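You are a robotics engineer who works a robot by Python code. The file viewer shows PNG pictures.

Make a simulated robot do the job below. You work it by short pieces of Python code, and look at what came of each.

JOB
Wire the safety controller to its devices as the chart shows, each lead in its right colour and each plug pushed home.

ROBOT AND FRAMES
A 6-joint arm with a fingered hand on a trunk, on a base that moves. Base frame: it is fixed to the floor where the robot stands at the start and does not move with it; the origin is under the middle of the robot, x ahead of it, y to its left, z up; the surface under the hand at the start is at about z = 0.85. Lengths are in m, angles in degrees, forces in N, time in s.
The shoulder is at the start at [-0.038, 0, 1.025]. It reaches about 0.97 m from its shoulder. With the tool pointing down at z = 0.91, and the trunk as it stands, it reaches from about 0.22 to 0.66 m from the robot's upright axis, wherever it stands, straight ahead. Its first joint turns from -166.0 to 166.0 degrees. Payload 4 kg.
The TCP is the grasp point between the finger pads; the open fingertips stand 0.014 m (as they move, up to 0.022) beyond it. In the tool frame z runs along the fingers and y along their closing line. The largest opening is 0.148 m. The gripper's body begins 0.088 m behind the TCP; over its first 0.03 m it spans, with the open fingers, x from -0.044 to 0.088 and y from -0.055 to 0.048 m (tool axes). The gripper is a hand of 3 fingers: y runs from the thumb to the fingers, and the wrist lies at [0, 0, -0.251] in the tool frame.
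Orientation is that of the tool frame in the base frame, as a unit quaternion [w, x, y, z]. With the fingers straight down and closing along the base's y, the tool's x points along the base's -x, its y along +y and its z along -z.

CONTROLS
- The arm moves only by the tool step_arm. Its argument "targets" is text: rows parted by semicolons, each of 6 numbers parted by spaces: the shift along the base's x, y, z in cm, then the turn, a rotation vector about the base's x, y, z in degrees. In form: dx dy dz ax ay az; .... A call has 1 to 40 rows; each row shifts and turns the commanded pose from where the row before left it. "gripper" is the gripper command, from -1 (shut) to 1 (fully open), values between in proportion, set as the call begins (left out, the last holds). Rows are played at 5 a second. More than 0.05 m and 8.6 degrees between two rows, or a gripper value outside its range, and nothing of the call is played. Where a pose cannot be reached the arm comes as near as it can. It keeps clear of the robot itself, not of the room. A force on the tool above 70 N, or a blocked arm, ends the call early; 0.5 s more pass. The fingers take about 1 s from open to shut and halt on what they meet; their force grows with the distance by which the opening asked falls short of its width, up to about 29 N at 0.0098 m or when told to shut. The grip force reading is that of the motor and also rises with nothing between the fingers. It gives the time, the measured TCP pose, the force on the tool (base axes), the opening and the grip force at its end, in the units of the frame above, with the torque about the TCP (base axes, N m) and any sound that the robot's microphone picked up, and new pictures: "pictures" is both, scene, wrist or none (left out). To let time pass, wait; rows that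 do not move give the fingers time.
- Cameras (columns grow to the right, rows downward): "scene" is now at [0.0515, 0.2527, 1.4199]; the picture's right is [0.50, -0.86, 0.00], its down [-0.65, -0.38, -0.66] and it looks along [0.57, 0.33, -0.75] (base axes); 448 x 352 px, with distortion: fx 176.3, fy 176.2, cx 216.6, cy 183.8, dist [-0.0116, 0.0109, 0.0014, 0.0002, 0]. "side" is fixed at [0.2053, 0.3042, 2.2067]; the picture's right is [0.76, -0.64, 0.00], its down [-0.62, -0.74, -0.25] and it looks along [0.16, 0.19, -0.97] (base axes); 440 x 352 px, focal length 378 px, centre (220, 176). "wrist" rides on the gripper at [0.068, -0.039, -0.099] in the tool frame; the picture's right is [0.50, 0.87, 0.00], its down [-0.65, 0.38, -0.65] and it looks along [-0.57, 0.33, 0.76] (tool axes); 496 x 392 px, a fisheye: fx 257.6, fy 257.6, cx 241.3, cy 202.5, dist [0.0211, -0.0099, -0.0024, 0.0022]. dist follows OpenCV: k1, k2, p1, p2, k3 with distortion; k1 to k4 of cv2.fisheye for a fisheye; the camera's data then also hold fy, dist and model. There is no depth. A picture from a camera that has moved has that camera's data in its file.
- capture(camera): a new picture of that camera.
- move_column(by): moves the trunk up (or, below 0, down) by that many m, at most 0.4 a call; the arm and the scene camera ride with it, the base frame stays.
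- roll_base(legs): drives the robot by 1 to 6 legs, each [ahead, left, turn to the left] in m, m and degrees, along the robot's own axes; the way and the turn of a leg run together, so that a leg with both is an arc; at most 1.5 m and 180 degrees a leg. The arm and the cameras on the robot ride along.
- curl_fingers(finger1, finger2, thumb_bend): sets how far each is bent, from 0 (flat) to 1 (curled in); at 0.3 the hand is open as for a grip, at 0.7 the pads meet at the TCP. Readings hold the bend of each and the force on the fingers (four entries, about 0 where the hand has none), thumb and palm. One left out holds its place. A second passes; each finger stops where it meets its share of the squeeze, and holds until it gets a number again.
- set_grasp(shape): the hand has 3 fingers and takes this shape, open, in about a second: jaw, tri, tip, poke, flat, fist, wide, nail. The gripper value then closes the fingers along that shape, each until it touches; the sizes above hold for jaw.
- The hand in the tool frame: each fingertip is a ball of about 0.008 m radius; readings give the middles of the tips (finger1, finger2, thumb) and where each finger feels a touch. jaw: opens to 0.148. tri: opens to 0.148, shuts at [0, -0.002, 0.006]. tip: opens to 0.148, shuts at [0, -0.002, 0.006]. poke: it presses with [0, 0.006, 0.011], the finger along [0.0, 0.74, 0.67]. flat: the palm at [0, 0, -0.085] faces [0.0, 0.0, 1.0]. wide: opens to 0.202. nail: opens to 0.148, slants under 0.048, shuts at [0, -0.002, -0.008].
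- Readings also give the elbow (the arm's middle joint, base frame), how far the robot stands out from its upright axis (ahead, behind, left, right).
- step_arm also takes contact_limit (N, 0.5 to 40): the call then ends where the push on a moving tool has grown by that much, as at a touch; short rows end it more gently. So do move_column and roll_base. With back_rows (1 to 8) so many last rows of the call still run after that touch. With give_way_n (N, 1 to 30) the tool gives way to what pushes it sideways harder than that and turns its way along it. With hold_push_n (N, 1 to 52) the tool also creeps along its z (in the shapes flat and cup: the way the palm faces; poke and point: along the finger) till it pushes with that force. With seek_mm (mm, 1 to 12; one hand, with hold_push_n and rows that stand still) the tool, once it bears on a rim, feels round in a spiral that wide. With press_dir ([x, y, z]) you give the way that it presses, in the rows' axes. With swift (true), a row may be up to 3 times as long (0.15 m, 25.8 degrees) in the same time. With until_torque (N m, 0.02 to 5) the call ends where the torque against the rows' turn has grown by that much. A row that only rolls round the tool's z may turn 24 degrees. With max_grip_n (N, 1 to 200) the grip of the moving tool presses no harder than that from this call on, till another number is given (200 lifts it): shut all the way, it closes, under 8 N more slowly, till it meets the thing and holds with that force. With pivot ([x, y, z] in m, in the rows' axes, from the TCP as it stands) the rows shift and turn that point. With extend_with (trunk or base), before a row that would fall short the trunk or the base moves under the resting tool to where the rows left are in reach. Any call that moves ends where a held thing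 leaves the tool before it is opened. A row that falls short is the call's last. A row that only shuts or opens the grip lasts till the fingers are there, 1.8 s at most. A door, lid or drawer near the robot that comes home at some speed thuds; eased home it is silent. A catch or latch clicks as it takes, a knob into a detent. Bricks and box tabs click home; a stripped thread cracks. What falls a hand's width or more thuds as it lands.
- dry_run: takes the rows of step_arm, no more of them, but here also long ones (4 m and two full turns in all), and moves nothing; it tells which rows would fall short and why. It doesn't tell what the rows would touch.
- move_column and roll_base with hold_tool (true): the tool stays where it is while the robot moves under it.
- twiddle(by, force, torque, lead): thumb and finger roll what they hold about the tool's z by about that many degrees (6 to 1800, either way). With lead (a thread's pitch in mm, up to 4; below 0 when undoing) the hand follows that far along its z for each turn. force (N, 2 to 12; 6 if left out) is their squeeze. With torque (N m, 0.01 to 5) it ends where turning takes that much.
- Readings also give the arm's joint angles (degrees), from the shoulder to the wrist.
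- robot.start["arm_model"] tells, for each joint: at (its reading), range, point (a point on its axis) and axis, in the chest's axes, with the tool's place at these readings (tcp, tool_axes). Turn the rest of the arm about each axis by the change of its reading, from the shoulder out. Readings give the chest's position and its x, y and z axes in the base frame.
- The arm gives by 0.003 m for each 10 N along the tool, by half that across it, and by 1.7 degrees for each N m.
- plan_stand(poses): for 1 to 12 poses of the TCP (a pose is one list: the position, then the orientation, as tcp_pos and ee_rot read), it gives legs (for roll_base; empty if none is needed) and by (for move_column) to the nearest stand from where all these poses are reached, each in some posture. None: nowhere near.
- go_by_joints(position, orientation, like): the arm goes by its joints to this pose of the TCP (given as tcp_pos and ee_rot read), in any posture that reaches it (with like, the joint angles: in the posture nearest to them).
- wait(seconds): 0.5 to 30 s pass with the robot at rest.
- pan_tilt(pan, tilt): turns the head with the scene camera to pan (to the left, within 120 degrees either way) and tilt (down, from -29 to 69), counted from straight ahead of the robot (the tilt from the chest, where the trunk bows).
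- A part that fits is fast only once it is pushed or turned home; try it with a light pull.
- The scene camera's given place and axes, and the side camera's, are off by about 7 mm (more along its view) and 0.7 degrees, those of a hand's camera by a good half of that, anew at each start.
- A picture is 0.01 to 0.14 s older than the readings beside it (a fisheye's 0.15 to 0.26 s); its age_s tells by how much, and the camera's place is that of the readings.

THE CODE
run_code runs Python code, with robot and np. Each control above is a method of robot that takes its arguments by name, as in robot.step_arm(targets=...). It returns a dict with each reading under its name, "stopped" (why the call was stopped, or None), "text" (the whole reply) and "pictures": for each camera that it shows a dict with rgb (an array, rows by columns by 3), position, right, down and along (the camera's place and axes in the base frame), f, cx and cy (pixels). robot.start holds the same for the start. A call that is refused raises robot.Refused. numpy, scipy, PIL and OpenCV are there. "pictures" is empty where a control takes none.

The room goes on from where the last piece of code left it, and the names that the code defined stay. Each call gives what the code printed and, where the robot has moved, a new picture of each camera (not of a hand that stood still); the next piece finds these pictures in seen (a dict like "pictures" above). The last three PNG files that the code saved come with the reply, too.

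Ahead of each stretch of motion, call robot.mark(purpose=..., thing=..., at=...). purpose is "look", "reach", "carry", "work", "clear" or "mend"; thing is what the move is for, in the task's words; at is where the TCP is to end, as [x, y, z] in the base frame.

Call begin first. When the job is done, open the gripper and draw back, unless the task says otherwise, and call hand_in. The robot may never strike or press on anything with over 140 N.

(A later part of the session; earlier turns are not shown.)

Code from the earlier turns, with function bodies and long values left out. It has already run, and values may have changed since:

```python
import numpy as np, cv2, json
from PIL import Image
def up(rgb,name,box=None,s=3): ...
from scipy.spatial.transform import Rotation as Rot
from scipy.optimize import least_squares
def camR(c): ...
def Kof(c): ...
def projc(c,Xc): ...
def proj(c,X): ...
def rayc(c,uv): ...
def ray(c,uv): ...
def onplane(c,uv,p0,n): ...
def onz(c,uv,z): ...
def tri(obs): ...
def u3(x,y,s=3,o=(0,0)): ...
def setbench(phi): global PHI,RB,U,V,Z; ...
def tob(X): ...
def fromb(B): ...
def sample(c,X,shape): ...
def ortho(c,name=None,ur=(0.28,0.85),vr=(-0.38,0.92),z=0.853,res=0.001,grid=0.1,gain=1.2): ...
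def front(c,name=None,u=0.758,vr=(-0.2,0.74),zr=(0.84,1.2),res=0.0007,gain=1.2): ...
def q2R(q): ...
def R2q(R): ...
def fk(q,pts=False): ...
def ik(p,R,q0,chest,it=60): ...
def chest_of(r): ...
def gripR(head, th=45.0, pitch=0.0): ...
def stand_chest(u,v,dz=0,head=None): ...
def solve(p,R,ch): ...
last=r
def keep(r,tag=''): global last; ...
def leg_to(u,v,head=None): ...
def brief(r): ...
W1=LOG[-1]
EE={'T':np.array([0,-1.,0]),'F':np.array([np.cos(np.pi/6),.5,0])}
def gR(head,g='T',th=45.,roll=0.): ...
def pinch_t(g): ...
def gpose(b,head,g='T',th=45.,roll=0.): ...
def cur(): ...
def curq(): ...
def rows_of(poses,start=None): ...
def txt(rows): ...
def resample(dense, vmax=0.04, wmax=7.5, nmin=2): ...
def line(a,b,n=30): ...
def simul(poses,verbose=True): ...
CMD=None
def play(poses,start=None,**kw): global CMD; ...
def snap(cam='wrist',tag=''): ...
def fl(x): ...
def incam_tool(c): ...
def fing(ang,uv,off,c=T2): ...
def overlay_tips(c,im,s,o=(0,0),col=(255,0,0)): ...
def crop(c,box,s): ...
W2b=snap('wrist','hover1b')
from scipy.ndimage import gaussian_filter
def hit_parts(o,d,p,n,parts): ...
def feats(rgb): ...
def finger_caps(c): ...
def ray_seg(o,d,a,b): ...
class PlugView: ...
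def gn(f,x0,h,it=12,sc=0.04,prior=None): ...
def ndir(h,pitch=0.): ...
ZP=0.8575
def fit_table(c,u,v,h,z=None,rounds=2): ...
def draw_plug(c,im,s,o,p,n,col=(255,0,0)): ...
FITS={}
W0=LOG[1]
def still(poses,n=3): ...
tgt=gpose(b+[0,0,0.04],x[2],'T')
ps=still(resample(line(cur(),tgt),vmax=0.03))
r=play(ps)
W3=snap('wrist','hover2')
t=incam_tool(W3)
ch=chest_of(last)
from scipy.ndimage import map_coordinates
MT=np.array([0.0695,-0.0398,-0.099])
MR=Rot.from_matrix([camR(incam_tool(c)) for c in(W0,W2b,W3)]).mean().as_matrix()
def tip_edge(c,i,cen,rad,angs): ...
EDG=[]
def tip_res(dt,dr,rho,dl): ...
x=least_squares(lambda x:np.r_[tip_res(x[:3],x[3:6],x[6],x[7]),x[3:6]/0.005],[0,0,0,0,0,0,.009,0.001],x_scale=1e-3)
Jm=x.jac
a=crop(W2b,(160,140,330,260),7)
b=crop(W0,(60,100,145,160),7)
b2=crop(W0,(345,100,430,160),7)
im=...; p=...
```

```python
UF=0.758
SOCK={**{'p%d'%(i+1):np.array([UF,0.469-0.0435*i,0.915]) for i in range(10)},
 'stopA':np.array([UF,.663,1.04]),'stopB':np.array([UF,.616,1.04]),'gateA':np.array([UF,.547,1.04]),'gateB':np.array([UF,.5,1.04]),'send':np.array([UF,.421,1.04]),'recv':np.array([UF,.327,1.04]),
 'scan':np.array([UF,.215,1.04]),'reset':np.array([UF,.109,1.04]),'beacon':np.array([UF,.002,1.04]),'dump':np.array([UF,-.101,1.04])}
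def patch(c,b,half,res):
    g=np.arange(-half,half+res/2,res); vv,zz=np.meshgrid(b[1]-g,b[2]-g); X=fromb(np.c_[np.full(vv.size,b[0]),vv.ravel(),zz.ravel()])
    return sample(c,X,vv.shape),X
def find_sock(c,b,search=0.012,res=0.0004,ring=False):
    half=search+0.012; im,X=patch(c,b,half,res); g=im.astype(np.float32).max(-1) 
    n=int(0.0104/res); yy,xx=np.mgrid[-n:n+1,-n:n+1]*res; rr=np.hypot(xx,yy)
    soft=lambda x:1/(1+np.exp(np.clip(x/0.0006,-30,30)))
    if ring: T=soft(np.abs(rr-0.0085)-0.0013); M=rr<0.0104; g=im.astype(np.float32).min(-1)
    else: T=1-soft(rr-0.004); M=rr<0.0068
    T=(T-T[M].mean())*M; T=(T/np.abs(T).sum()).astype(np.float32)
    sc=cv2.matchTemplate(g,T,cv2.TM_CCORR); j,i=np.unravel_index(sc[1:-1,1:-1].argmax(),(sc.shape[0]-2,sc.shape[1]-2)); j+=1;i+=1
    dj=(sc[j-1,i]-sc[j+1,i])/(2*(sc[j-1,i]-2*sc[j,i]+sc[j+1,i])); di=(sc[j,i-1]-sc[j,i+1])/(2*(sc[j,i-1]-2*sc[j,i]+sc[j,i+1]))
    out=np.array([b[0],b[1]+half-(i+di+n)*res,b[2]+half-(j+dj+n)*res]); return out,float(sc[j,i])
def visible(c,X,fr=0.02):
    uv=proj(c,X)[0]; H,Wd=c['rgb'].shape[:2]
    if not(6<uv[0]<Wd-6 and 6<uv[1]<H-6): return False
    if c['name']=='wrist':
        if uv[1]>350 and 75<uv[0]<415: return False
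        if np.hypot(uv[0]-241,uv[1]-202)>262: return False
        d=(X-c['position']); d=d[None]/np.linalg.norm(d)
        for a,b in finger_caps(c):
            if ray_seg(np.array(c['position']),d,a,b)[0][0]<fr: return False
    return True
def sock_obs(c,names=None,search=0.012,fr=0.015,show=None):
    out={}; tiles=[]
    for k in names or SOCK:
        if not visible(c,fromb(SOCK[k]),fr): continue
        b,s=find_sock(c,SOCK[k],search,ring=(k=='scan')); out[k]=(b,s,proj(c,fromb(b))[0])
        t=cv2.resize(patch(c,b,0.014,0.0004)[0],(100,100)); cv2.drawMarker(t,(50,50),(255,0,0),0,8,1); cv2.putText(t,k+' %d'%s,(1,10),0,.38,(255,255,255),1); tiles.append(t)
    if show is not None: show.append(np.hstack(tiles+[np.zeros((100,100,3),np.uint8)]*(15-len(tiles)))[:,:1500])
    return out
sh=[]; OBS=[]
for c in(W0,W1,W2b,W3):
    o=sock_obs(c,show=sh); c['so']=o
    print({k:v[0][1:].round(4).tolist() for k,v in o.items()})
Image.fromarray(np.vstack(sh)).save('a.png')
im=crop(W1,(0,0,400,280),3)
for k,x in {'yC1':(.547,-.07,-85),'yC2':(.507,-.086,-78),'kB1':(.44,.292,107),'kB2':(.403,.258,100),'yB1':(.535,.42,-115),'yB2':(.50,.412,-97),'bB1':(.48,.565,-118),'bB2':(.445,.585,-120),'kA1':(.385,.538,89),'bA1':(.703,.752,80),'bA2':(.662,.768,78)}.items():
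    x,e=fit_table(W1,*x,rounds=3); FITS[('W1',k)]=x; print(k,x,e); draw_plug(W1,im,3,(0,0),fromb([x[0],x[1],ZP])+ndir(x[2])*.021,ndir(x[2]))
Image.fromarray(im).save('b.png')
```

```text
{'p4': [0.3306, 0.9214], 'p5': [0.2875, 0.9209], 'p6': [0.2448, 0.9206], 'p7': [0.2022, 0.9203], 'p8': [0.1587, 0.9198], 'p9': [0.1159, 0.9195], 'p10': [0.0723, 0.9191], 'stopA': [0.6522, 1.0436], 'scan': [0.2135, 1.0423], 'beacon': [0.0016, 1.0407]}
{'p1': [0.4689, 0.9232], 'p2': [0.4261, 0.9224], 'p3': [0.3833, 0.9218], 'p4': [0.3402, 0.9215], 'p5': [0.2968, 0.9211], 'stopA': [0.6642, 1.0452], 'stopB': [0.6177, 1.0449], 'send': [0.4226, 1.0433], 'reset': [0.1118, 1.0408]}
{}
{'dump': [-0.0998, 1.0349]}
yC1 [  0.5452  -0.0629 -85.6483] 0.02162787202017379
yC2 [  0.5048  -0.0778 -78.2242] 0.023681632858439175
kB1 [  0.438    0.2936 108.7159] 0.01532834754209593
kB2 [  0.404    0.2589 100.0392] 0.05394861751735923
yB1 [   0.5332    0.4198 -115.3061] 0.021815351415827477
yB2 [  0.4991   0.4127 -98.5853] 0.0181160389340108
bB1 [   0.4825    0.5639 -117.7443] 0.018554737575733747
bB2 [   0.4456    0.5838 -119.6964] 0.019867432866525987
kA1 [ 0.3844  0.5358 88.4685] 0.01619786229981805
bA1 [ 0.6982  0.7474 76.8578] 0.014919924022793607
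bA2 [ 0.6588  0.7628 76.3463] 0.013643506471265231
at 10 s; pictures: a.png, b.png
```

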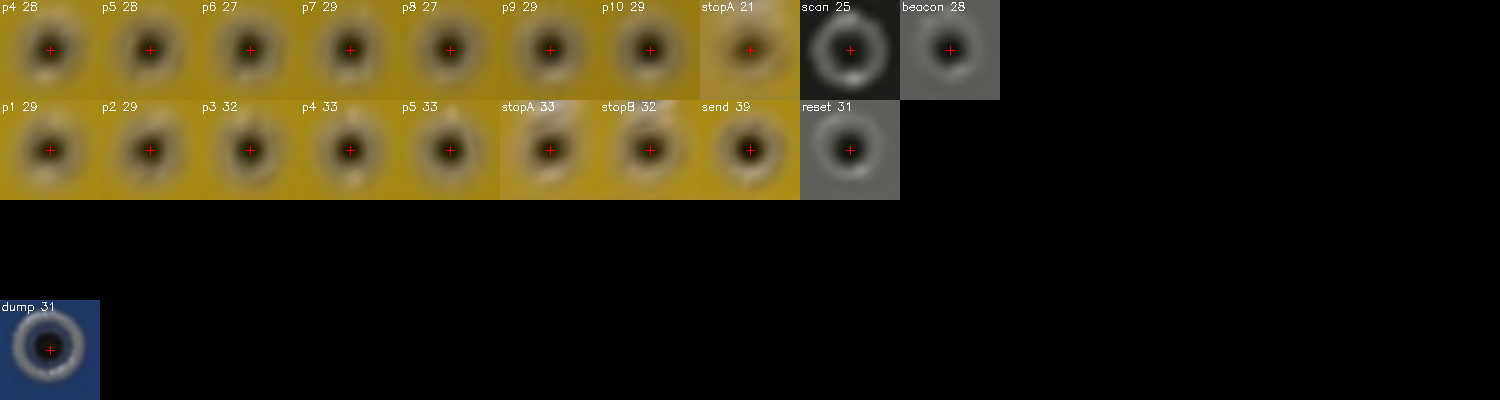

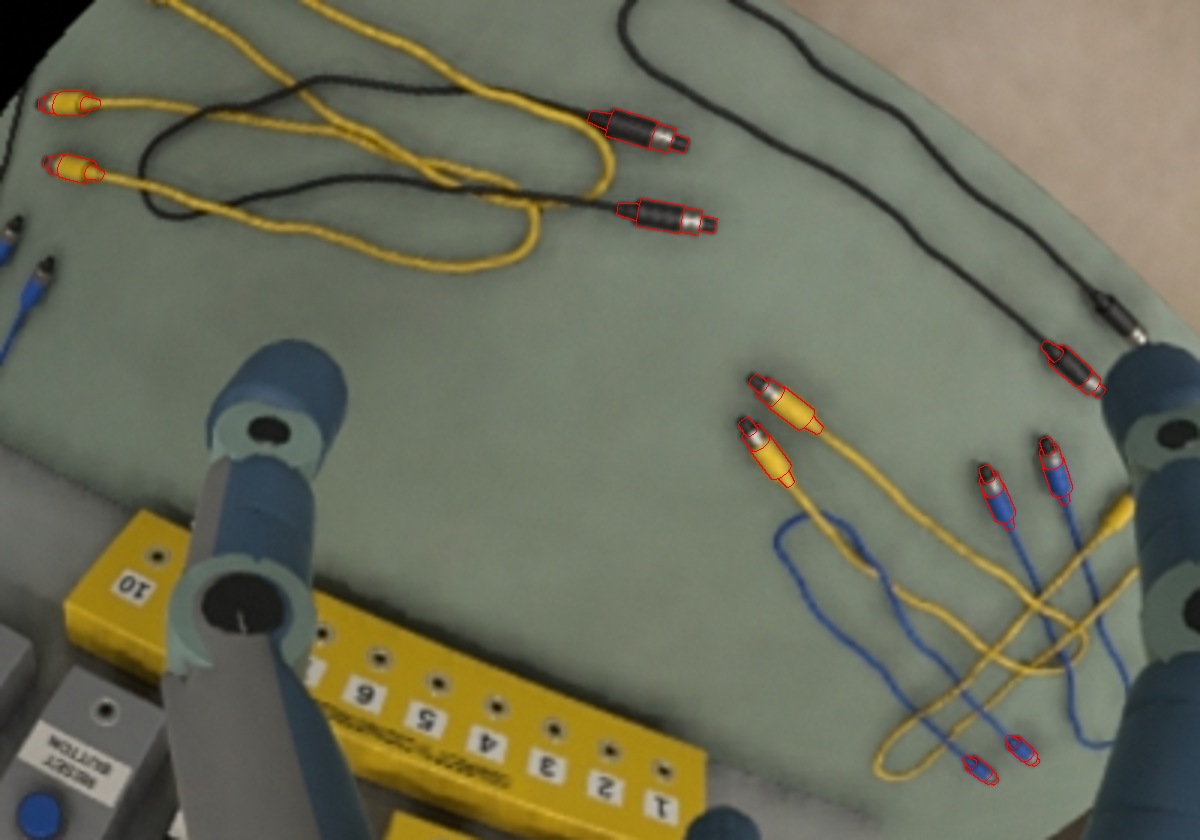

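```python
class SockView:
    def __init__(s,c,b,rad=0.0115,ss=3,mask=None):
        s.ss=ss; o=np.array(c['position']); s.o=tob(o); an=np.linspace(0,6.28,16)
        uv=proj(c,fromb(b+(rad+0.004)*np.c_[0*an,np.cos(an),np.sin(an)])); H,Wd=c['rgb'].shape[:2]
        x0,y0=np.maximum(np.floor(uv.min(0)-2).astype(int),0); x1,y1=np.minimum(np.ceil(uv.max(0)+3).astype(int),[Wd,H]); s.h,s.w=y1-y0,x1-x0
        gx,gy=np.meshgrid(x0+(np.arange(s.w*ss)+.5)/ss-.5,y0+(np.arange(s.h*ss)+.5)/ss-.5); s.d=tob(ray(c,np.c_[gx.ravel(),gy.ravel()]))
        gx,gy=np.meshgrid(np.arange(x0,x1),np.arange(y0,y1)); dw=ray(c,np.c_[gx.ravel(),gy.ravel()]); d=tob(dw)
        X=s.o+d*((b[0]-s.o[0])/d[:,0])[:,None]; m=np.linalg.norm(X-b,axis=1)<rad
        if mask is not None:
            for a,bb,r_ in mask: m&=ray_seg(o,dw,a,bb)[0]>r_
        s.m=m; s.F=np.sqrt(c['rgb'][y0:y1,x0:x1].reshape(-1,3)[m]/255.)*0.5; s.px=np.linalg.norm(b-s.o)/c['f']
    def res(s,b,rh=0.004,r0=0.0068,r1=0.0098):
        def rad(u): X=s.o+s.d*((u-s.o[0])/s.d[:,0])[:,None]; return np.hypot(X[:,1]-b[1],X[:,2]-b[2])
        ra=rad(b[0]); rb=rad(b[0]-0.0005); e=s.px/s.ss; st=lambda x:np.clip(x/e+.5,0,1)
        ring=st(rb-r0)*st(r1-rb); hole=st(rh-ra)*(1-ring); gap=st(r0+0.001-rb)*(1-ring)*(1-hole)
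        A=np.array([gaussian_filter(a.reshape(s.h,s.ss,s.w,s.ss).mean((1,3)),0.8).ravel()[s.m] for a in(hole,gap,ring)]).T; A=np.c_[A,1-A.sum(1)]
        C=np.linalg.solve(A.T@A+1e-4*np.eye(4),A.T@s.F); return (A@C-s.F).ravel()
def refine_sock(c,b,mask=None):
    for k in range(2):
        sv=SockView(c,b,mask=mask); x,e=gn(lambda x:sv.res(np.r_[b[0],x]),b[1:],[sv.px*.3]*2,sc=0.02); b=np.r_[b[0],x]
    return b,e
def sock_obs(c,names=None,search=0.012,fr=0.015,show=None):
    out={}; tiles=[]
    for k in names or SOCK:
        if not visible(c,fromb(SOCK[k]),fr): continue
        b,s=find_sock(c,SOCK[k],search,ring=(k=='scan')); b,e=refine_sock(c,b); out[k]=(b,s,proj(c,fromb(b))[0],e)
        t=cv2.resize(patch(c,b,0.014,0.0004)[0],(100,100)); cv2.drawMarker(t,(50,50),(255,0,0),0,8,1); cv2.putText(t,k+' %d'%s,(1,10),0,.38,(255,255,255),1); tiles.append(t)
    if show is not None: show.append(np.hstack(tiles+[np.zeros((100,100,3),np.uint8)]*(12-len(tiles)))[:,:1200])
    return out
VIEWS={'W0':W0,'W1':W1,'W2b':W2b,'W3':W3}
for n_,c in VIEWS.items():
    c['so']=sock_obs(c); print(n_,{k:v[0][1:].round(4).tolist() for k,v in c['so'].items()})
b=W3['so']['dump'][0]; sv=SockView(W3,b); print(gn(lambda x:sv.res(np.r_[b[0],x[:2]],*x[2:]),[*b[1:],.004,.0068,.0098],[2e-4]*5,sc=.02))
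x,e=fit_table(W2b,.623,-.131,151,rounds=3); print(x,e); FITS[('W2b','bC2')]=x
for k in[('W2b','kC2'),('W3','bC2'),('W0','kB2'),('W1','kB2')]: FITS.pop(k,None)
POBS=[]
for (vn,k),x in FITS.items():
    c=VIEWS[vn]; m=fromb([x[0],x[1],ZP]); offs=(0.025,) if (vn,k)==('W3','yC1') else (-0.008,) if (vn,k)==('W3','kC1') else (0.022,-0.012)
    for o_ in offs: POBS.append((vn,k,o_,proj(c,m+ndir(x[2])*o_)[0]))
def corrected(c,dt,dr,off=None):
    d=dict(c); R=camR(c); p=np.array(c['position'])+R@dt; R=R@Rot.from_rotvec(dr).as_matrix()
    if off is not None:
        Q=Rot.from_rotvec(off[3:]).as_matrix(); p=p+off[:3]; R=Q@R
    d['position']=p; d['right'],d['down'],d['along']=R.T; return d
SN=list(SOCK); DEV=SN[10:]
def sockmodel(x):
    u0,yaw,zl,zu,v1,pitch=x[:6]; out={}
    for i in range(10): v=v1-pitch*i; out['p%d'%(i+1)]=np.array([u0+yaw*(v-.27),v,zl])
    for i,k in enumerate(DEV): v=x[6+i]; out[k]=np.array([u0+x[16]+yaw*(v-.27),v,zu])
    return out
SX0=np.r_[UF,0,.918,1.04,.467,.043,[SOCK[k][1] for k in DEV],0]
def BA(sig,zprior=(0.8575,0.005),verbose=True):
    pk=sorted({o[1] for o in POBS}); vn=list(VIEWS); p0=[]
    for k in pk: x=[v for kk,v in FITS.items() if kk[1]==k][-1]; p0+=[x[0],x[1],np.radians(x[2])]
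    x0=np.r_[np.zeros(6),zprior[0],SX0,np.zeros(6*len(vn)),p0]; i1=24; i2=24+6*len(vn)
    def f(x,parts=False):
        cs={n:corrected(VIEWS[n],x[:3],x[3:6],x[i1+6*i:i1+6*i+6]) for i,n in enumerate(vn)}; sm=sockmodel(x[7:24]); r=[]; per={n:[] for n in vn}
        for n in vn:
            so=VIEWS[n].get('so',{})
            if so: per[n].append((proj(cs[n],fromb(np.array([sm[k] for k in so])))-np.array([v[2] for v in so.values()])).ravel()/0.25)
            ob=[o for o in POBS if o[0]==n]
            if ob:
                q=np.array([x[i2+3*pk.index(o[1]):][:3] for o in ob]); oo=np.array([o[2] for o in ob])
                X=fromb(np.c_[q[:,0]+oo*np.cos(q[:,2]),q[:,1]+oo*np.sin(q[:,2]),np.full(len(q),x[6])]); per[n].append((proj(cs[n],X)-np.array([o[3] for o in ob])).ravel()/0.4)
            r+=per[n]
        if parts: return {n:np.sqrt(np.mean(np.concatenate(v)**2)).round(2) for n,v in per.items() if v}
        r+=[x[:3]/0.0028,x[3:6]/0.005,[(x[6]-zprior[0])/zprior[1]],(x[7:24]-SX0)/np.r_[[.02]*16,.003],(x[i2:]-p0)/0.5]
        for i,n in enumerate(vn): r.append(x[i1+6*i:i1+6*i+6]/np.array(sig.get(n,[.0007]*3+[.001]*3)))
        return np.concatenate(r)
    s=least_squares(f,x0,x_scale=1e-3,loss='soft_l1',f_scale=2.); x=s.x; sd=np.sqrt(np.diag(np.linalg.inv(s.jac.T@s.jac)))
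    if verbose:
        print('dt',x[:3]*1e3,'sd',sd[:3]*1e3); print('dr deg',np.degrees(x[3:6]),'sd',np.degrees(sd[3:6])); print('zp',x[6],sd[6]); print('panel',x[7:24],'\n sd',sd[7:13]); print(f(x,True))
        for i,n in enumerate(vn): print(n,(tob(x[i1+6*i:i1+6*i+3])*1e3).round(1),np.degrees(tob(x[i1+6*i+3:i1+6*i+6])).round(2))
    return x,{k:np.r_[x[i2+3*i:i2+3*i+2],np.degrees(x[i2+3*i+2])] for i,k in enumerate(pk)}
SIG={'W0':[.003,.003,.001,.001,.001,.005],'W1':[.008,.008,.002,.003,.003,.015]}
bx,bp=BA(SIG); print(bp['yC1'])
```

```text
W0 {'p4': [0.3305, 0.9215], 'p5': [0.2877, 0.921], 'p6': [0.245, 0.9208], 'p7': [0.2021, 0.9206], 'p8': [0.1588, 0.9201], 'p9': [0.1159, 0.9199], 'p10': [0.0723, 0.9195], 'stopA': [0.6524, 1.044], 'scan': [0.2135, 1.0423], 'beacon': [0.0016, 1.0411]}
W1 {'p1': [0.4688, 0.9233], 'p2': [0.4261, 0.9224], 'p3': [0.3832, 0.9219], 'p4': [0.3402, 0.9216], 'p5': [0.2969, 0.9212], 'stopA': [0.6643, 1.0455], 'stopB': [0.6177, 1.0453], 'send': [0.4226, 1.0437], 'reset': [0.112, 1.0414]}
W2b {}
W3 {'dump': [-0.0992, 1.0362]}
(array([-0.0992,  1.0362,  0.0038,  0.0071,  0.0101]), 0.014384973753066166)
[  0.6196  -0.1291 151.7223] 0.022725684965859014
dt [-4.8555 -2.6414 -0.6704] sd [2.5195 2.2758 2.5574]
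dr deg [0.2862 0.106  0.1801] sd [0.1937 0.1543 0.2009]
zp 0.8580299701372122 0.0023891263071951258
panel [ 0.7581  0.012   0.9172  1.0384  0.4566  0.0431  0.655   0.6073  0.547   0.5     0.41    0.327   0.2094  0.1013 -0.0015 -0.1045  0.0007] 
 sd [0.0037 0.0062 0.0028 0.0024 0.0035 0.0002]
{'W0': np.float64(0.45), 'W1': np.float64(0.26), 'W2b': np.float64(0.47), 'W3': np.float64(0.81)}
W0 [ 4.5 -0.3 -1. ] [0.01 0.01 0.19]
W1 [ 4.3 -7.9 -1. ] [-0.04  0.09  0.18]
W2b [ 0.3  0.3 -0. ] [ 0.01 -0.01 -0.  ]
W3 [-0.5 -0.2  0.6] [-0.  0.  0.]
[  0.5452  -0.0722 -85.9334]
at 10 s; pictures: none, as the robot has not moved
```

```python
EXTRA=[]
def BA(sig,zprior=(0.8575,0.005),verbose=True):
    pk=sorted({o[1] for o in POBS}); vn=list(VIEWS); p0=[]
    for k in pk: x=[v for kk,v in FITS.items() if kk[1]==k][-1]; p0+=[x[0],x[1],np.radians(x[2])]
    x0=np.r_[np.zeros(6),zprior[0],SX0,np.zeros(6*len(vn)),p0,.0095,.002]; i1=24; i2=24+6*len(vn)
    def f(x,parts=False):
        cs={n:corrected(VIEWS[n],x[:3],x[3:6],x[i1+6*i:i1+6*i+6]) for i,n in enumerate(vn)}; sm=sockmodel(x[7:24]); r=[]; per={n:[] for n in vn}
        for n in vn:
            so=VIEWS[n].get('so',{})
            if so: per[n].append((proj(cs[n],fromb(np.array([sm[k] for k in so])))-np.array([v[2] for v in so.values()])).ravel()/0.25)
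            ob=[o for o in POBS if o[0]==n]
            if ob:
                q=np.array([x[i2+3*pk.index(o[1]):][:3] for o in ob]); oo=np.array([o[2] for o in ob])
                X=fromb(np.c_[q[:,0]+oo*np.cos(q[:,2]),q[:,1]+oo*np.sin(q[:,2]),np.full(len(q),x[6])]); per[n].append((proj(cs[n],X)-np.array([o[3] for o in ob])).ravel()/0.4)
            r+=per[n]
        if parts: return {n:float(np.sqrt(np.mean(np.concatenate(v)**2)).round(2)) for n,v in per.items() if v}
        r+=[x[:3]/0.0028,x[3:6]/0.005,[(x[6]-zprior[0])/zprior[1]],(x[7:24]-SX0)/np.r_[[.02]*16,.003],(x[i2:-2]-p0)/0.5,tip_res(x[:3],x[3:6],x[-2],x[-1])/5.]
        for i,n in enumerate(vn): r.append(x[i1+6*i:i1+6*i+6]/np.array(sig.get(n,[.0007]*3+[.001]*3)))
        for g in EXTRA: r.append(g(x))
        return np.concatenate(r)
    s=least_squares(f,x0,x_scale=1e-3,loss='soft_l1',f_scale=2.); x=s.x; sd=np.sqrt(np.diag(np.linalg.inv(s.jac.T@s.jac)))
    if verbose:
        print('dt',(x[:3]*1e3).round(2),'sd',(sd[:3]*1e3).round(1),'dr deg',np.degrees(x[3:6]).round(2),'sd',np.degrees(sd[3:6]).round(2)); print('zp',x[6],sd[6],'tip',x[-2:]); print('panel',x[7:24],'\n sd',sd[7:13]); print(f(x,True))
        for i,n in enumerate(vn): print(n,(tob(x[i1+6*i:i1+6*i+3])*1e3).round(1),np.degrees(tob(x[i1+6*i+3:i1+6*i+6])).round(2))
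    return x,{k:np.r_[x[i2+3*i:i2+3*i+2],np.degrees(x[i2+3*i+2])] for i,k in enumerate(pk)}
bx,bp=BA(SIG); print(bp['yC1'])
```

```text
dt [-0.86 -3.   -3.8 ] sd [0.6 1.3 1.4] dr deg [0.42 0.16 0.15] sd [0.18 0.15 0.17]
zp 0.8579633204864341 0.0015888935455216047 tip [0.0103 0.0034]
panel [ 0.7547  0.0126  0.9164  1.0381  0.4604  0.0432  0.6594  0.6116  0.547   0.5     0.4138  0.327   0.2125  0.1041  0.001  -0.1022  0.001 ] 
 sd [0.0027 0.0055 0.002  0.0015 0.0027 0.0002]
{'W0': 0.47, 'W1': 0.26, 'W2b': 0.5, 'W3': 0.86}
W0 [ 3.2 -1.  -1.7] [0.01 0.02 0.08]
W1 [ 4.5 -6.4 -1.7] [-0.    0.11  0.06]
W2b [0.4 0.3 0.1] [ 0.01 -0.02  0.  ]
W3 [-0.6 -0.2  0.8] [-0.01 -0.    0.  ]
[  0.5406  -0.0696 -85.9808]
at 10 s; pictures: none, as the robot has not moved
```

```python
def pinch_t(g): return -0.0092*EE[g]+np.array([0,0,0.0064])
DT,DR=bx[:3].copy(),bx[3:6].copy()
HIST=[]
def look(tag=''):
    # settled wrist picture with the corrected mount; the tool pose is taken from the camera's place
    global CUR
    c=snap('wrist',tag); R=camR(c)@MR.T; R=Rot.from_matrix(R).as_matrix(); p=np.array(c['position'])-R@MT
    HIST.append((tag,R.T@(c['tcp']-p),tob(p),None if CMD is None else tob(CMD[0])))
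    c['tcp_read']=c['tcp']; c['tcp']=p; c['R']=R; CUR=(p,R,last['time'])
    k=corrected(c,DT,DR); k['raw']=c; return k
CUR=None
def cur():
    if CUR is not None and CUR[2]==last['time']: return CUR[0],CUR[1]
    return np.array(last['tcp_pos']),q2R(last['ee_rot'])
c=look('h2'); x,e=fit_table(c,*bp['yC1']); print(x,e)
x=np.array([.5412,-.0694,-85.9]); b=np.array([x[0],x[1],ZP])-tob(ndir(x[2]))*0.0045
tgt=gpose(b+[0,0,0.011],x[2],'T'); ps=still(resample(line(cur(),tgt),vmax=0.015),4)
r=play(ps,contact_limit=4); c=look('h3'); print(HIST[-1],tob(c['tcp']-tgt[0]))
x,e=fit_table(c,*x); print(x,e)
im=crop(c,(130,110,370,290),6); overlay_tips(c,im,6,(130,110)); draw_plug(c,im,6,(130,110),fromb([x[0],x[1],ZP])+ndir(x[2])*.021,ndir(x[2])); Image.fromarray(im).save('a.png')
def tipsB(c=None):
    p,R=cur(); return tob(p+np.array(last['fingertips'])@R.T)
def relplug(x,z=None):
    n=tob(ndir(x[2])); l=np.array([-n[1],n[0],0]); o=np.array([x[0],x[1],ZP if z is None else z])+n*.021
    return ((tipsB()-o)@np.c_[n,l,[0,0,1]]*1000).round(1)
print(relplug(x))
```

```text
[  0.5401  -0.0697 -84.0317] 0.012530340865085346
t 12.3 stop None tcpB [ 0.5413 -0.0677  0.8792] F [ 0.  -0.2 -0.1] J [-3.4, 23.2, 110.5, -60.7, 55.3, -45.1]
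  off [ 0.2 -0.8 -0.3] mm [-0.26  0.14 -0.03] deg
('h3', array([ 0.001 , -0.0001, -0.0003]), array([ 0.5423, -0.0677,  0.879 ]), array([ 0.541 , -0.0669,  0.8795])) [ 0.0013 -0.0008 -0.0006]
[  0.5411  -0.0705 -86.3301] 0.025737146217826194
[[-27.8 -19.4   8. ]
 [-27.5  22.6   8.5]
 [ -3.4   1.9  34.1]]
at 12 s; pictures: scene, wrist, side, a.png
```

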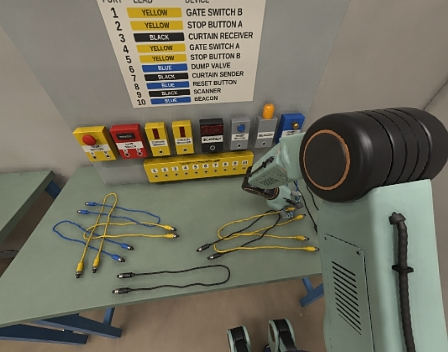

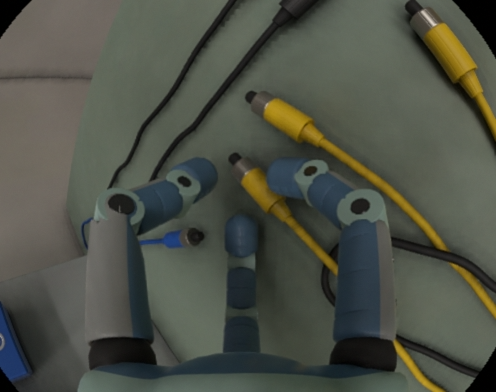

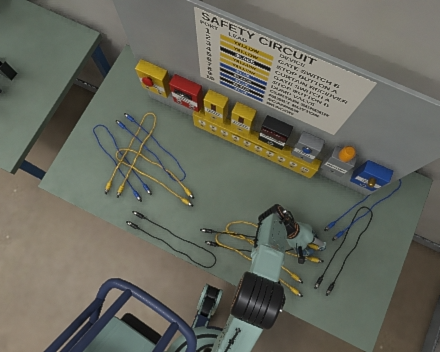

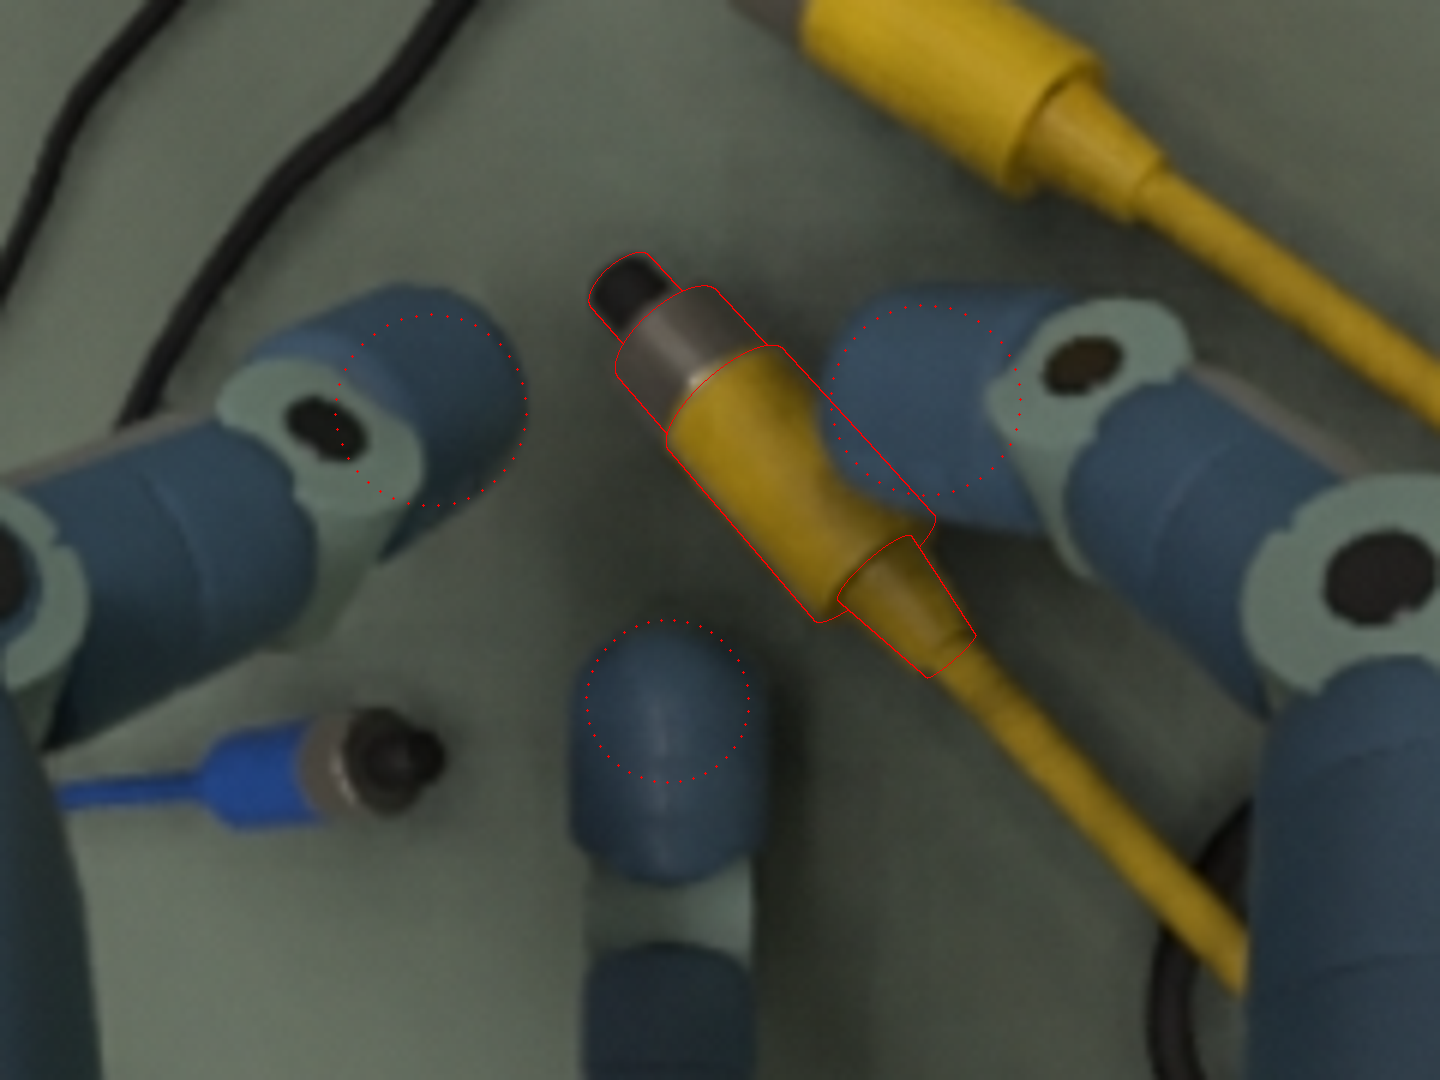

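```python
W4=c
p,R=cur(); n=ndir(x[2]); l=np.cross(Z,n)
ps=[(p-l*0.0013*min(1,(i+1)/2)-Z*0.002*(i+1),R) for i in range(7)]
r=play(ps,contact_limit=3); print(r['text'])
r=keep(robot.wait(seconds=0.5)); brief(r); print(r['finger forces'],r['fingertips'])
c=look('touch'); W5=c; print(HIST[-1]); x,e=fit_table(c,*x); print(x,e); print(relplug(x),tipsB())
im=crop(c,(130,110,370,290),5); overlay_tips(c,im,5,(130,110)); draw_plug(c,im,5,(130,110),fromb([x[0],x[1],ZP])+ndir(x[2])*.021,ndir(x[2])); Image.fromarray(im).save('a.png')
```

```text
t 14.1 stop stopped in row 6: the force on the tool changed by as much as was asked; the commanded pose now lies on the row's line, as far along as the tool got tcpB [ 0.5388 -0.0664  0.8707] F [-0.6  0.2  1.3] J [-3.4, 23.8, 111.0, -61.4, 54.8, -43.9]
  off [-2.2  1.4  5.7] mm [-0.    0.08 -0.07] deg
time: 14.1
tcp_pos: [0.5175, 0.1639, 0.8707]
ee_rot: [0.094, -0.229, 0.894, -0.373]
ft_force: [-0.6, -0.1, 1.3]
torque: [0.0, 0.01, -0.01]
opening: 0.03
grip_force: 0.1
shape: jaw
bend: [0.62, 0.62, 0.62]
finger forces: [0.8, 0.7, 0.1, 0.0, 0.0, 0.1]
fingertips: [[0.0196, 0.011, 0.0063], [-0.0193, 0.0111, 0.0061], [-0.0003, -0.0232, 0.0055]]
touch: [[0.0167, 0.015, 0.0151], [-0.0173, 0.0151, 0.0158], -]
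joint angles: [-3.4, 23.8, 0.0, 111.0, -61.4, 54.8, -43.9]
elbow: [0.2305, 0.2089, 1.3102]
joints allow a turn about the tool's z of: [210.0, -120.0]
trunk travel left (down, up): [-0.175, 0.142]
robot x, y, heading: [0.0529, 0.1137, 25.1]
stands out: [0.5, 0.313, 0.345, 0.26]
chest position: [-0.0075, 0.0841, 1.0303]
chest axes: [[0.8901, 0.4154, -0.1874], [-0.4229, 0.9062, -0.0001], [0.1698, 0.0793, 0.9823]]
head pan, tilt: [-8.1, 45.0]
stopped in row 6: the force on the tool changed by as much as was asked; the commanded pose now lies on the row's line, as far along as the tool got
t 14.8 stop None tcpB [ 0.5388 -0.0665  0.8706] F [-0.2 -0.4  1.3] J [-3.4, 23.8, 111.0, -61.4, 54.8, -43.9]
[0.7, 0.7, 0.0, 0.1, 0.0, 0.0] [[0.0196, 0.011, 0.0063], [-0.0193, 0.0111, 0.0061], [-0.0003, -0.0232, 0.0055]]
('touch', array([ 0.0001,  0.0014, -0.0007]), array([ 0.539 , -0.068 ,  0.8711]), array([ 0.5388, -0.0664,  0.8707]))
[  0.5354  -0.0717 -88.9025] 0.026813038884959575
[[-26.8 -16.1   1.4]
 [-29.   22.7   1.4]
 [ -4.4   5.1  26.2]] [[ 0.5192 -0.0662  0.8589]
 [ 0.558  -0.0632  0.8589]
 [ 0.5408 -0.0882  0.8837]]
at 15 s; pictures: scene, wrist, side, a.png
```

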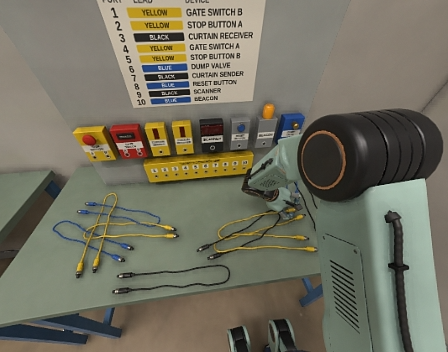

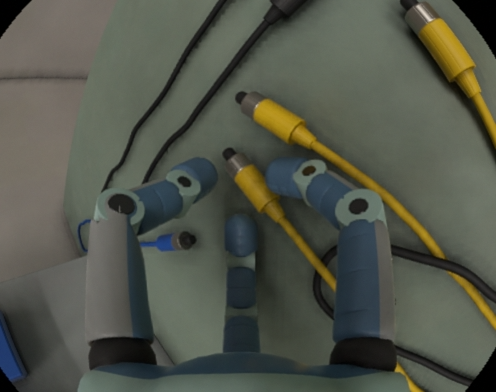

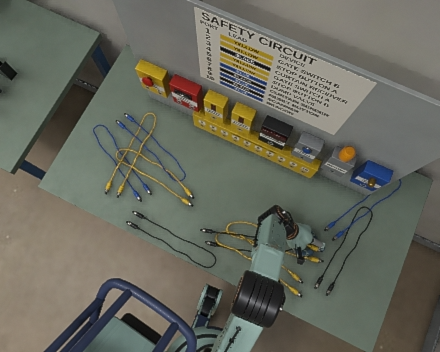

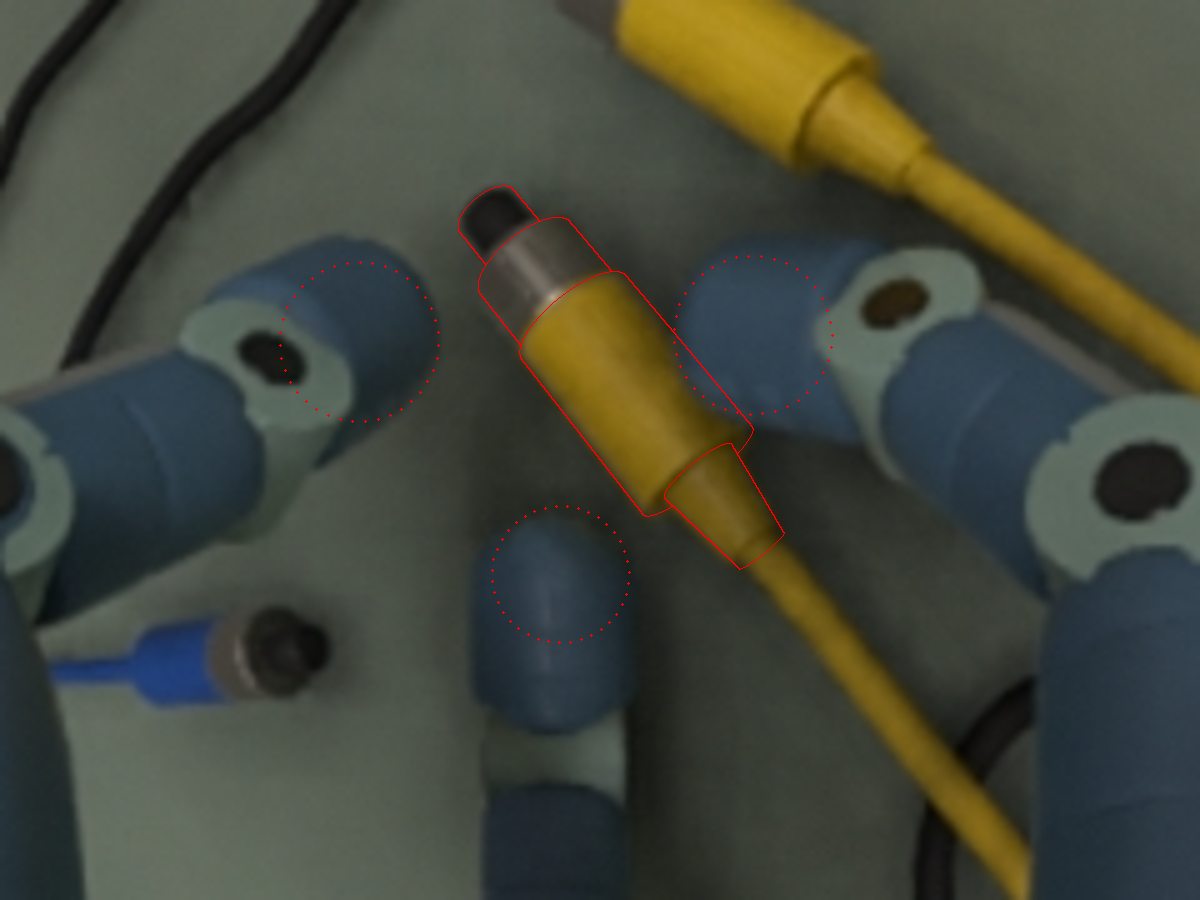

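```python
for nm,c in(('W2b',corrected(W2b,DT,DR)),('W3',corrected(W3,DT,DR)),('W4',W4),('W5',W5)):
    for k in('yC2','yD1','bC1'):
        x0=bp[k]
        if nm=='W2b' and k=='bC1': continue
        xx,e=fit_table(c,*x0); print(nm,k,xx,round(e,3))
print(HIST)
```

```text
W2b yC2 [  0.5005  -0.0863 -77.7968] 0.021
W2b yD1 [   0.4194   -0.0493 -105.2337] 0.029
W3 yC2 [  0.5012  -0.0853 -77.6564] 0.025
W3 yD1 [   0.4208   -0.0485 -104.4237] 0.035
W3 bC1 [  0.6347  -0.0952 152.549 ] 0.025
W4 yC2 [  0.5015  -0.0864 -77.5394] 0.027
W4 yD1 [   0.4215   -0.05   -103.7332] 0.038
W4 bC1 [  0.6348  -0.0964 152.0834] 0.023
W5 yC2 [  0.5     -0.0866 -77.4076] 0.029
W5 yD1 [   0.421    -0.0509 -105.338 ] 0.039
W5 bC1 [  0.632   -0.0969 150.2477] 0.021
[('h2', array([0.0002, 0.0001, 0.0012]), array([ 0.5443, -0.0622,  0.9071]), array([ 0.5444, -0.0625,  0.9099])), ('h3', array([ 0.001 , -0.0001, -0.0003]), array([ 0.5423, -0.0677,  0.879 ]), array([ 0.541 , -0.0669,  0.8795])), ('touch', array([ 0.0001,  0.0014, -0.0007]), array([ 0.539 , -0.068 ,  0.8711]), array([ 0.5388, -0.0664,  0.8707]))]
at 15 s; pictures: none, as the robot has not moved
```

```python
p,R=cur()
robot.mark(purpose="reach",thing="yellow lead's plug for port 4",at=fl(p))
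ps=[(p-l*0.001*min(i+1,2)-Z*0.0005*min(i+1,3),R) for i in range(6)]
r=play(ps,gripper=-0.9); print(r['text'])
def hand(r): print('open',r['opening'],'grip',r['grip_force'],'bend',r['bend'],'ff',r['finger forces'],'tips',r['fingertips'],'touch',r.get('touch'),'tq',r['torque'])
c=look('closed'); W6=c; x,e=fit_table(c,*x); print(x,e); print(relplug(x))
im=crop(c,(130,110,370,290),5); overlay_tips(c,im,5,(130,110)); draw_plug(c,im,5,(130,110),fromb([x[0],x[1],ZP])+ndir(x[2])*.021,ndir(x[2])); Image.fromarray(im).save('a.png')
```

```text
t 17.3 stop stopped in row 5: the held thing left the tool; the commanded pose is now the measured one tcpB [ 0.536  -0.0677  0.8701] F [0.2 0.6 2.3] J [-3.3, 23.6, 111.6, -61.7, 54.6, -43.5]
  off [-1.   0.5  0.5] mm [ 0.04 -0.03 -0.02] deg
time: 17.3
tcp_pos: [0.5155, 0.1616, 0.8701]
ee_rot: [0.094, -0.229, 0.894, -0.373]
ft_force: [-0.1, 0.6, 2.3]
mean force: [0.46, 0.63, 3.77]
torque: [0.01, -0.01, -0.03]
opening: 0.0177
grip_force: 25.9
shape: jaw
bend: [0.71, 0.71, 0.68]
finger forces: [0.0, 0.0, 0.0, 0.0, 0.0, 0.0]
fingertips: [[0.0098, -0.0001, 0.0012], [-0.0084, 0.0011, 0.0009], [-0.0002, -0.0007, -0.0041]]
joint angles: [-3.3, 23.6, 0.0, 111.6, -61.7, 54.6, -43.5]
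elbow: [0.235, 0.2099, 1.3115]
joints allow a turn about the tool's z of: [210.0, -130.0]
trunk travel left (down, up): [-0.175, 0.142]
robot x, y, heading: [0.0529, 0.1137, 25.1]
stands out: [0.492, 0.313, 0.345, 0.26]
chest position: [-0.0076, 0.0841, 1.0303]
chest axes: [[0.8902, 0.4154, -0.1874], [-0.4229, 0.9062, -0.0001], [0.1698, 0.0793, 0.9823]]
head pan, tilt: [-8.1, 45.0]
stopped in row 5: the held thing left the tool; the commanded pose is now the measured one
[  0.5286  -0.0721 -66.686 ] 0.037238424924839315
[[-23.9  -1.1  13.4]
 [-18.9  16.4  12.7]
 [-23.7   9.5  17.5]]
at 18 s; pictures: scene, wrist, side, a.png
```

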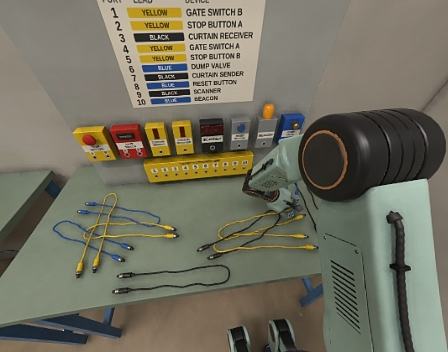

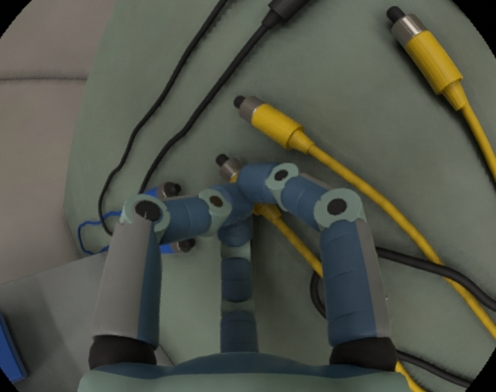

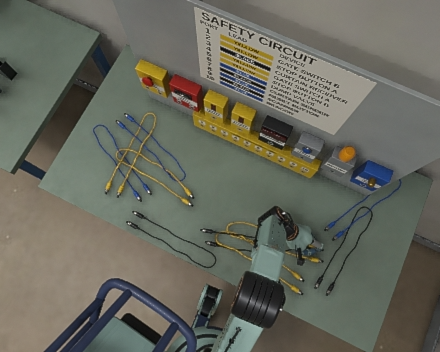

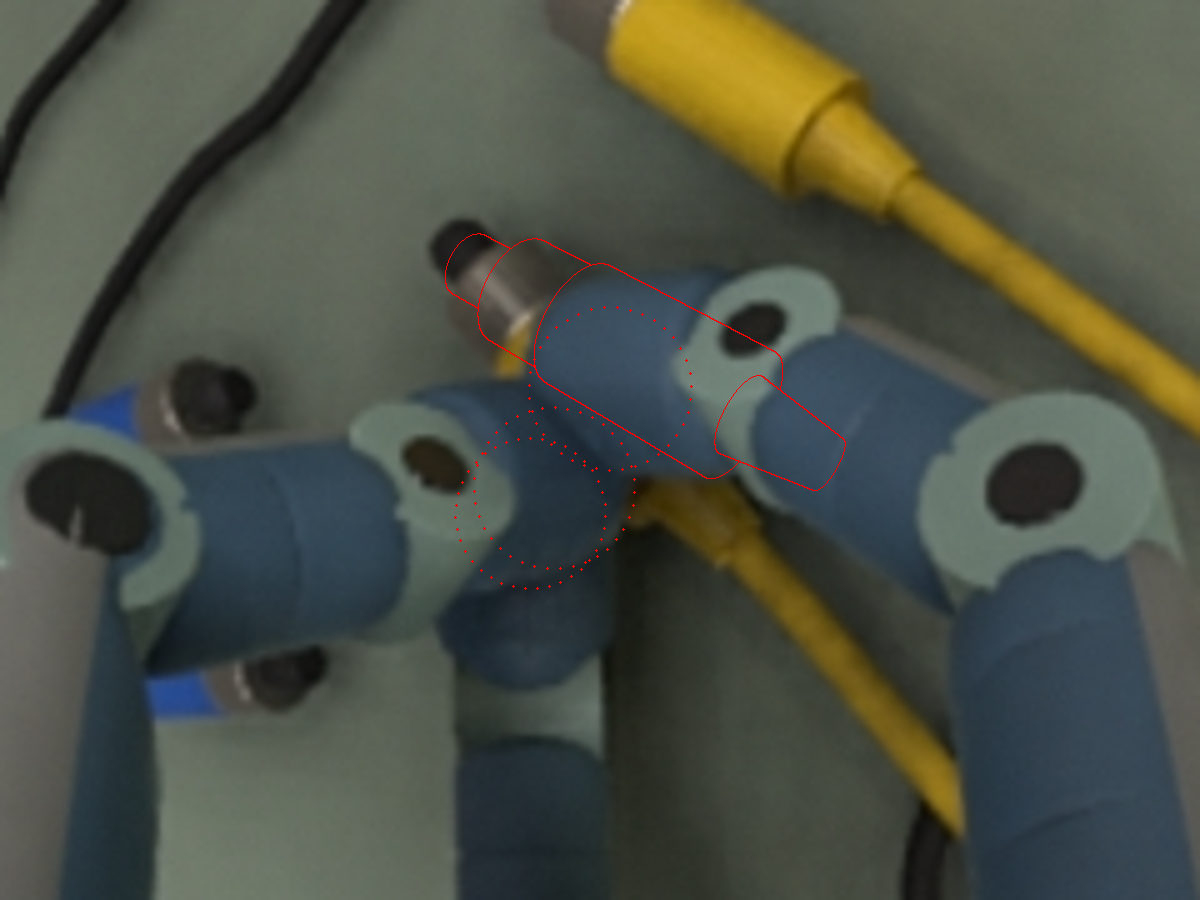

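```python
p,R=cur()
robot.mark(purpose="mend",thing="yellow lead's plug for port 4",at=fl(p+Z*.008))
ps=still([(p+Z*0.004,R),(p+Z*0.008,R)],4)
r=play(ps,gripper=-0.56); hand(r)
c=look('reopen'); W7=c
def showfit(c,x,name='a.png',box=(130,110,370,290),s=4):
    im=crop(c,box,s); overlay_tips(c,im,s,box[:2]); draw_plug(c,im,s,box[:2],fromb([x[0],x[1],ZP])+ndir(x[2])*.021,ndir(x[2])); Image.fromarray(im).save(name)
x,e=fit_table(c,.53,-.072,-86,rounds=3); print(x,e); print(relplug(x)); showfit(c,x)
```

```text
t 19.8 stop None tcpB [ 0.5372 -0.0684  0.8796] F [-0.1 -0.7 -0.3] J [-3.3, 22.7, 111.3, -60.9, 55.2, -44.8]
  off [ 1.  -0.1 -0.1] mm [-0.  0. -0.] deg
open 0.0316 grip 0.0 bend [0.61, 0.61, 0.62] ff [0.0, 0.1, 0.0, 0.0, 0.0, 0.0] tips [[0.0218, 0.0136, 0.0059], [-0.0208, 0.0124, 0.0063], [-0.001, -0.0243, 0.0062]] touch None tq [-0.01, 0.0, 0.0]
[  0.5407  -0.0722 -83.6916] 0.026750382248808463
[[-32.1 -23.8   8. ]
 [-29.4  18.7   8.4]
 [ -4.4  -2.   34.6]]
at 20 s; pictures: scene, wrist, side, a.png
```

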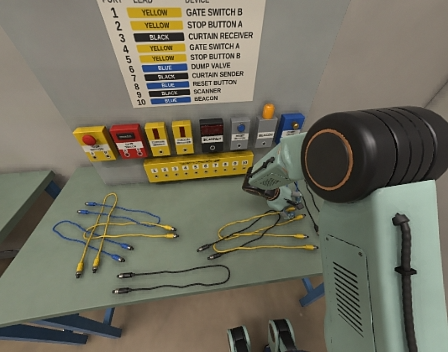

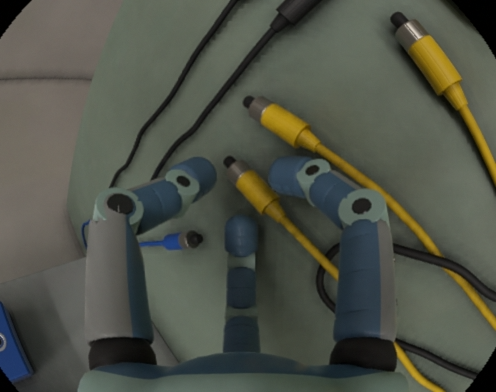

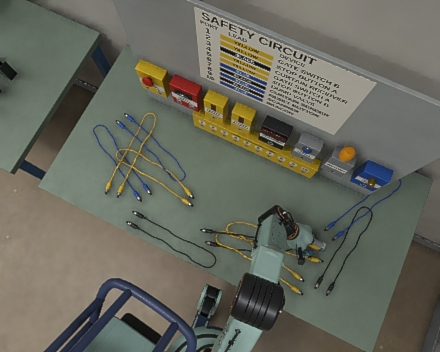

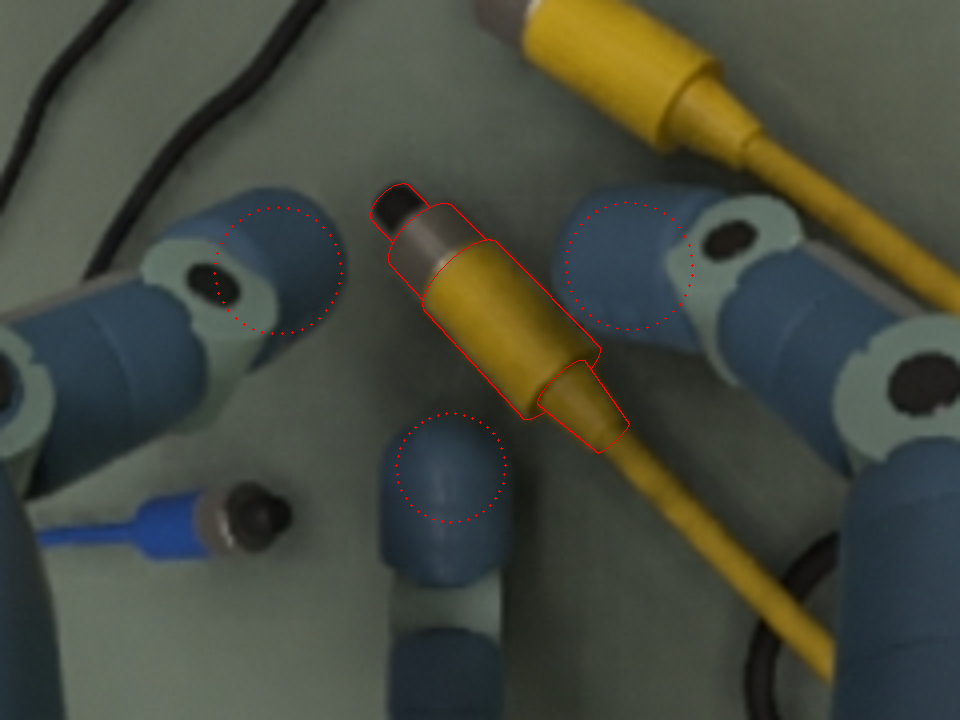

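```python
n=ndir(x[2]); o=fromb([x[0],x[1],ZP])+n*.021
tgt=gpose(tob(o-n*0.023)+[0,0,0.0025],x[2],'T'); p,R=cur()
mid=(tgt[0]+Z*0.005,tgt[1])
ps=[mid,(tgt[0]+Z*0.002,tgt[1]),tgt,tgt,tgt]
r=play(ps,contact_limit=4); hand(r)
r=keep(robot.curl_fingers(finger1=0.655,finger2=0.655)); brief(r); hand(r); print(r['stopped'])
c=look('light'); W8=c; x2,e=fit_table(c,*x,rounds=2); print(x2,e); print(relplug(x2),tipsB()); showfit(c,x2)
```

```text
t 21.3 stop None tcpB [ 0.539  -0.0736  0.8714] F [-0.1  0.   1.6] J [-2.7, 23.3, 112.3, -63.5, 53.1, -44.1]
  off [-1.7 -1.4  0.4] mm [-0.25 -0.01 -0.13] deg
open 0.0321 grip 0.1 bend [0.62, 0.62, 0.61] ff [1.3, 1.3, 0.0, 0.0, 0.1, 0.0] tips [[0.0206, 0.0113, 0.0058], [-0.0203, 0.0109, 0.0064], [-0.001, -0.0243, 0.0062]] touch [[0.0175, 0.0138, 0.0149], [-0.0174, 0.014, 0.0146], None] tq [-0.07, 0.0, 0.03]
t 22.8 stop None tcpB [ 0.5389 -0.0736  0.8709] F [ 0.  -0.4 -0.3] J [-2.7, 23.3, 112.3, -63.5, 53.0, -44.0]
open 0.0242 grip 0.0 bend [0.63, 0.64, 0.61] ff [0.0, 0.0, 0.0, 0.0, 0.0, 0.0] tips [[0.0176, 0.0112, 0.0045], [-0.0172, 0.0096, 0.0053], [-0.001, -0.0243, 0.0062]] touch None tq [0.0, -0.03, 0.03]
None
[  0.5406  -0.0738 -85.7155] 0.028403713483785203
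[[-25.7 -19.2   3.3]
 [-25.1  15.7   3.8]
 [ -0.1   0.3  27.3]] [[ 0.5212 -0.0705  0.8608]
 [ 0.556  -0.0685  0.8613]
 [ 0.5425 -0.0946  0.8848]]
at 23 s; pictures: scene, wrist, side, a.png
```

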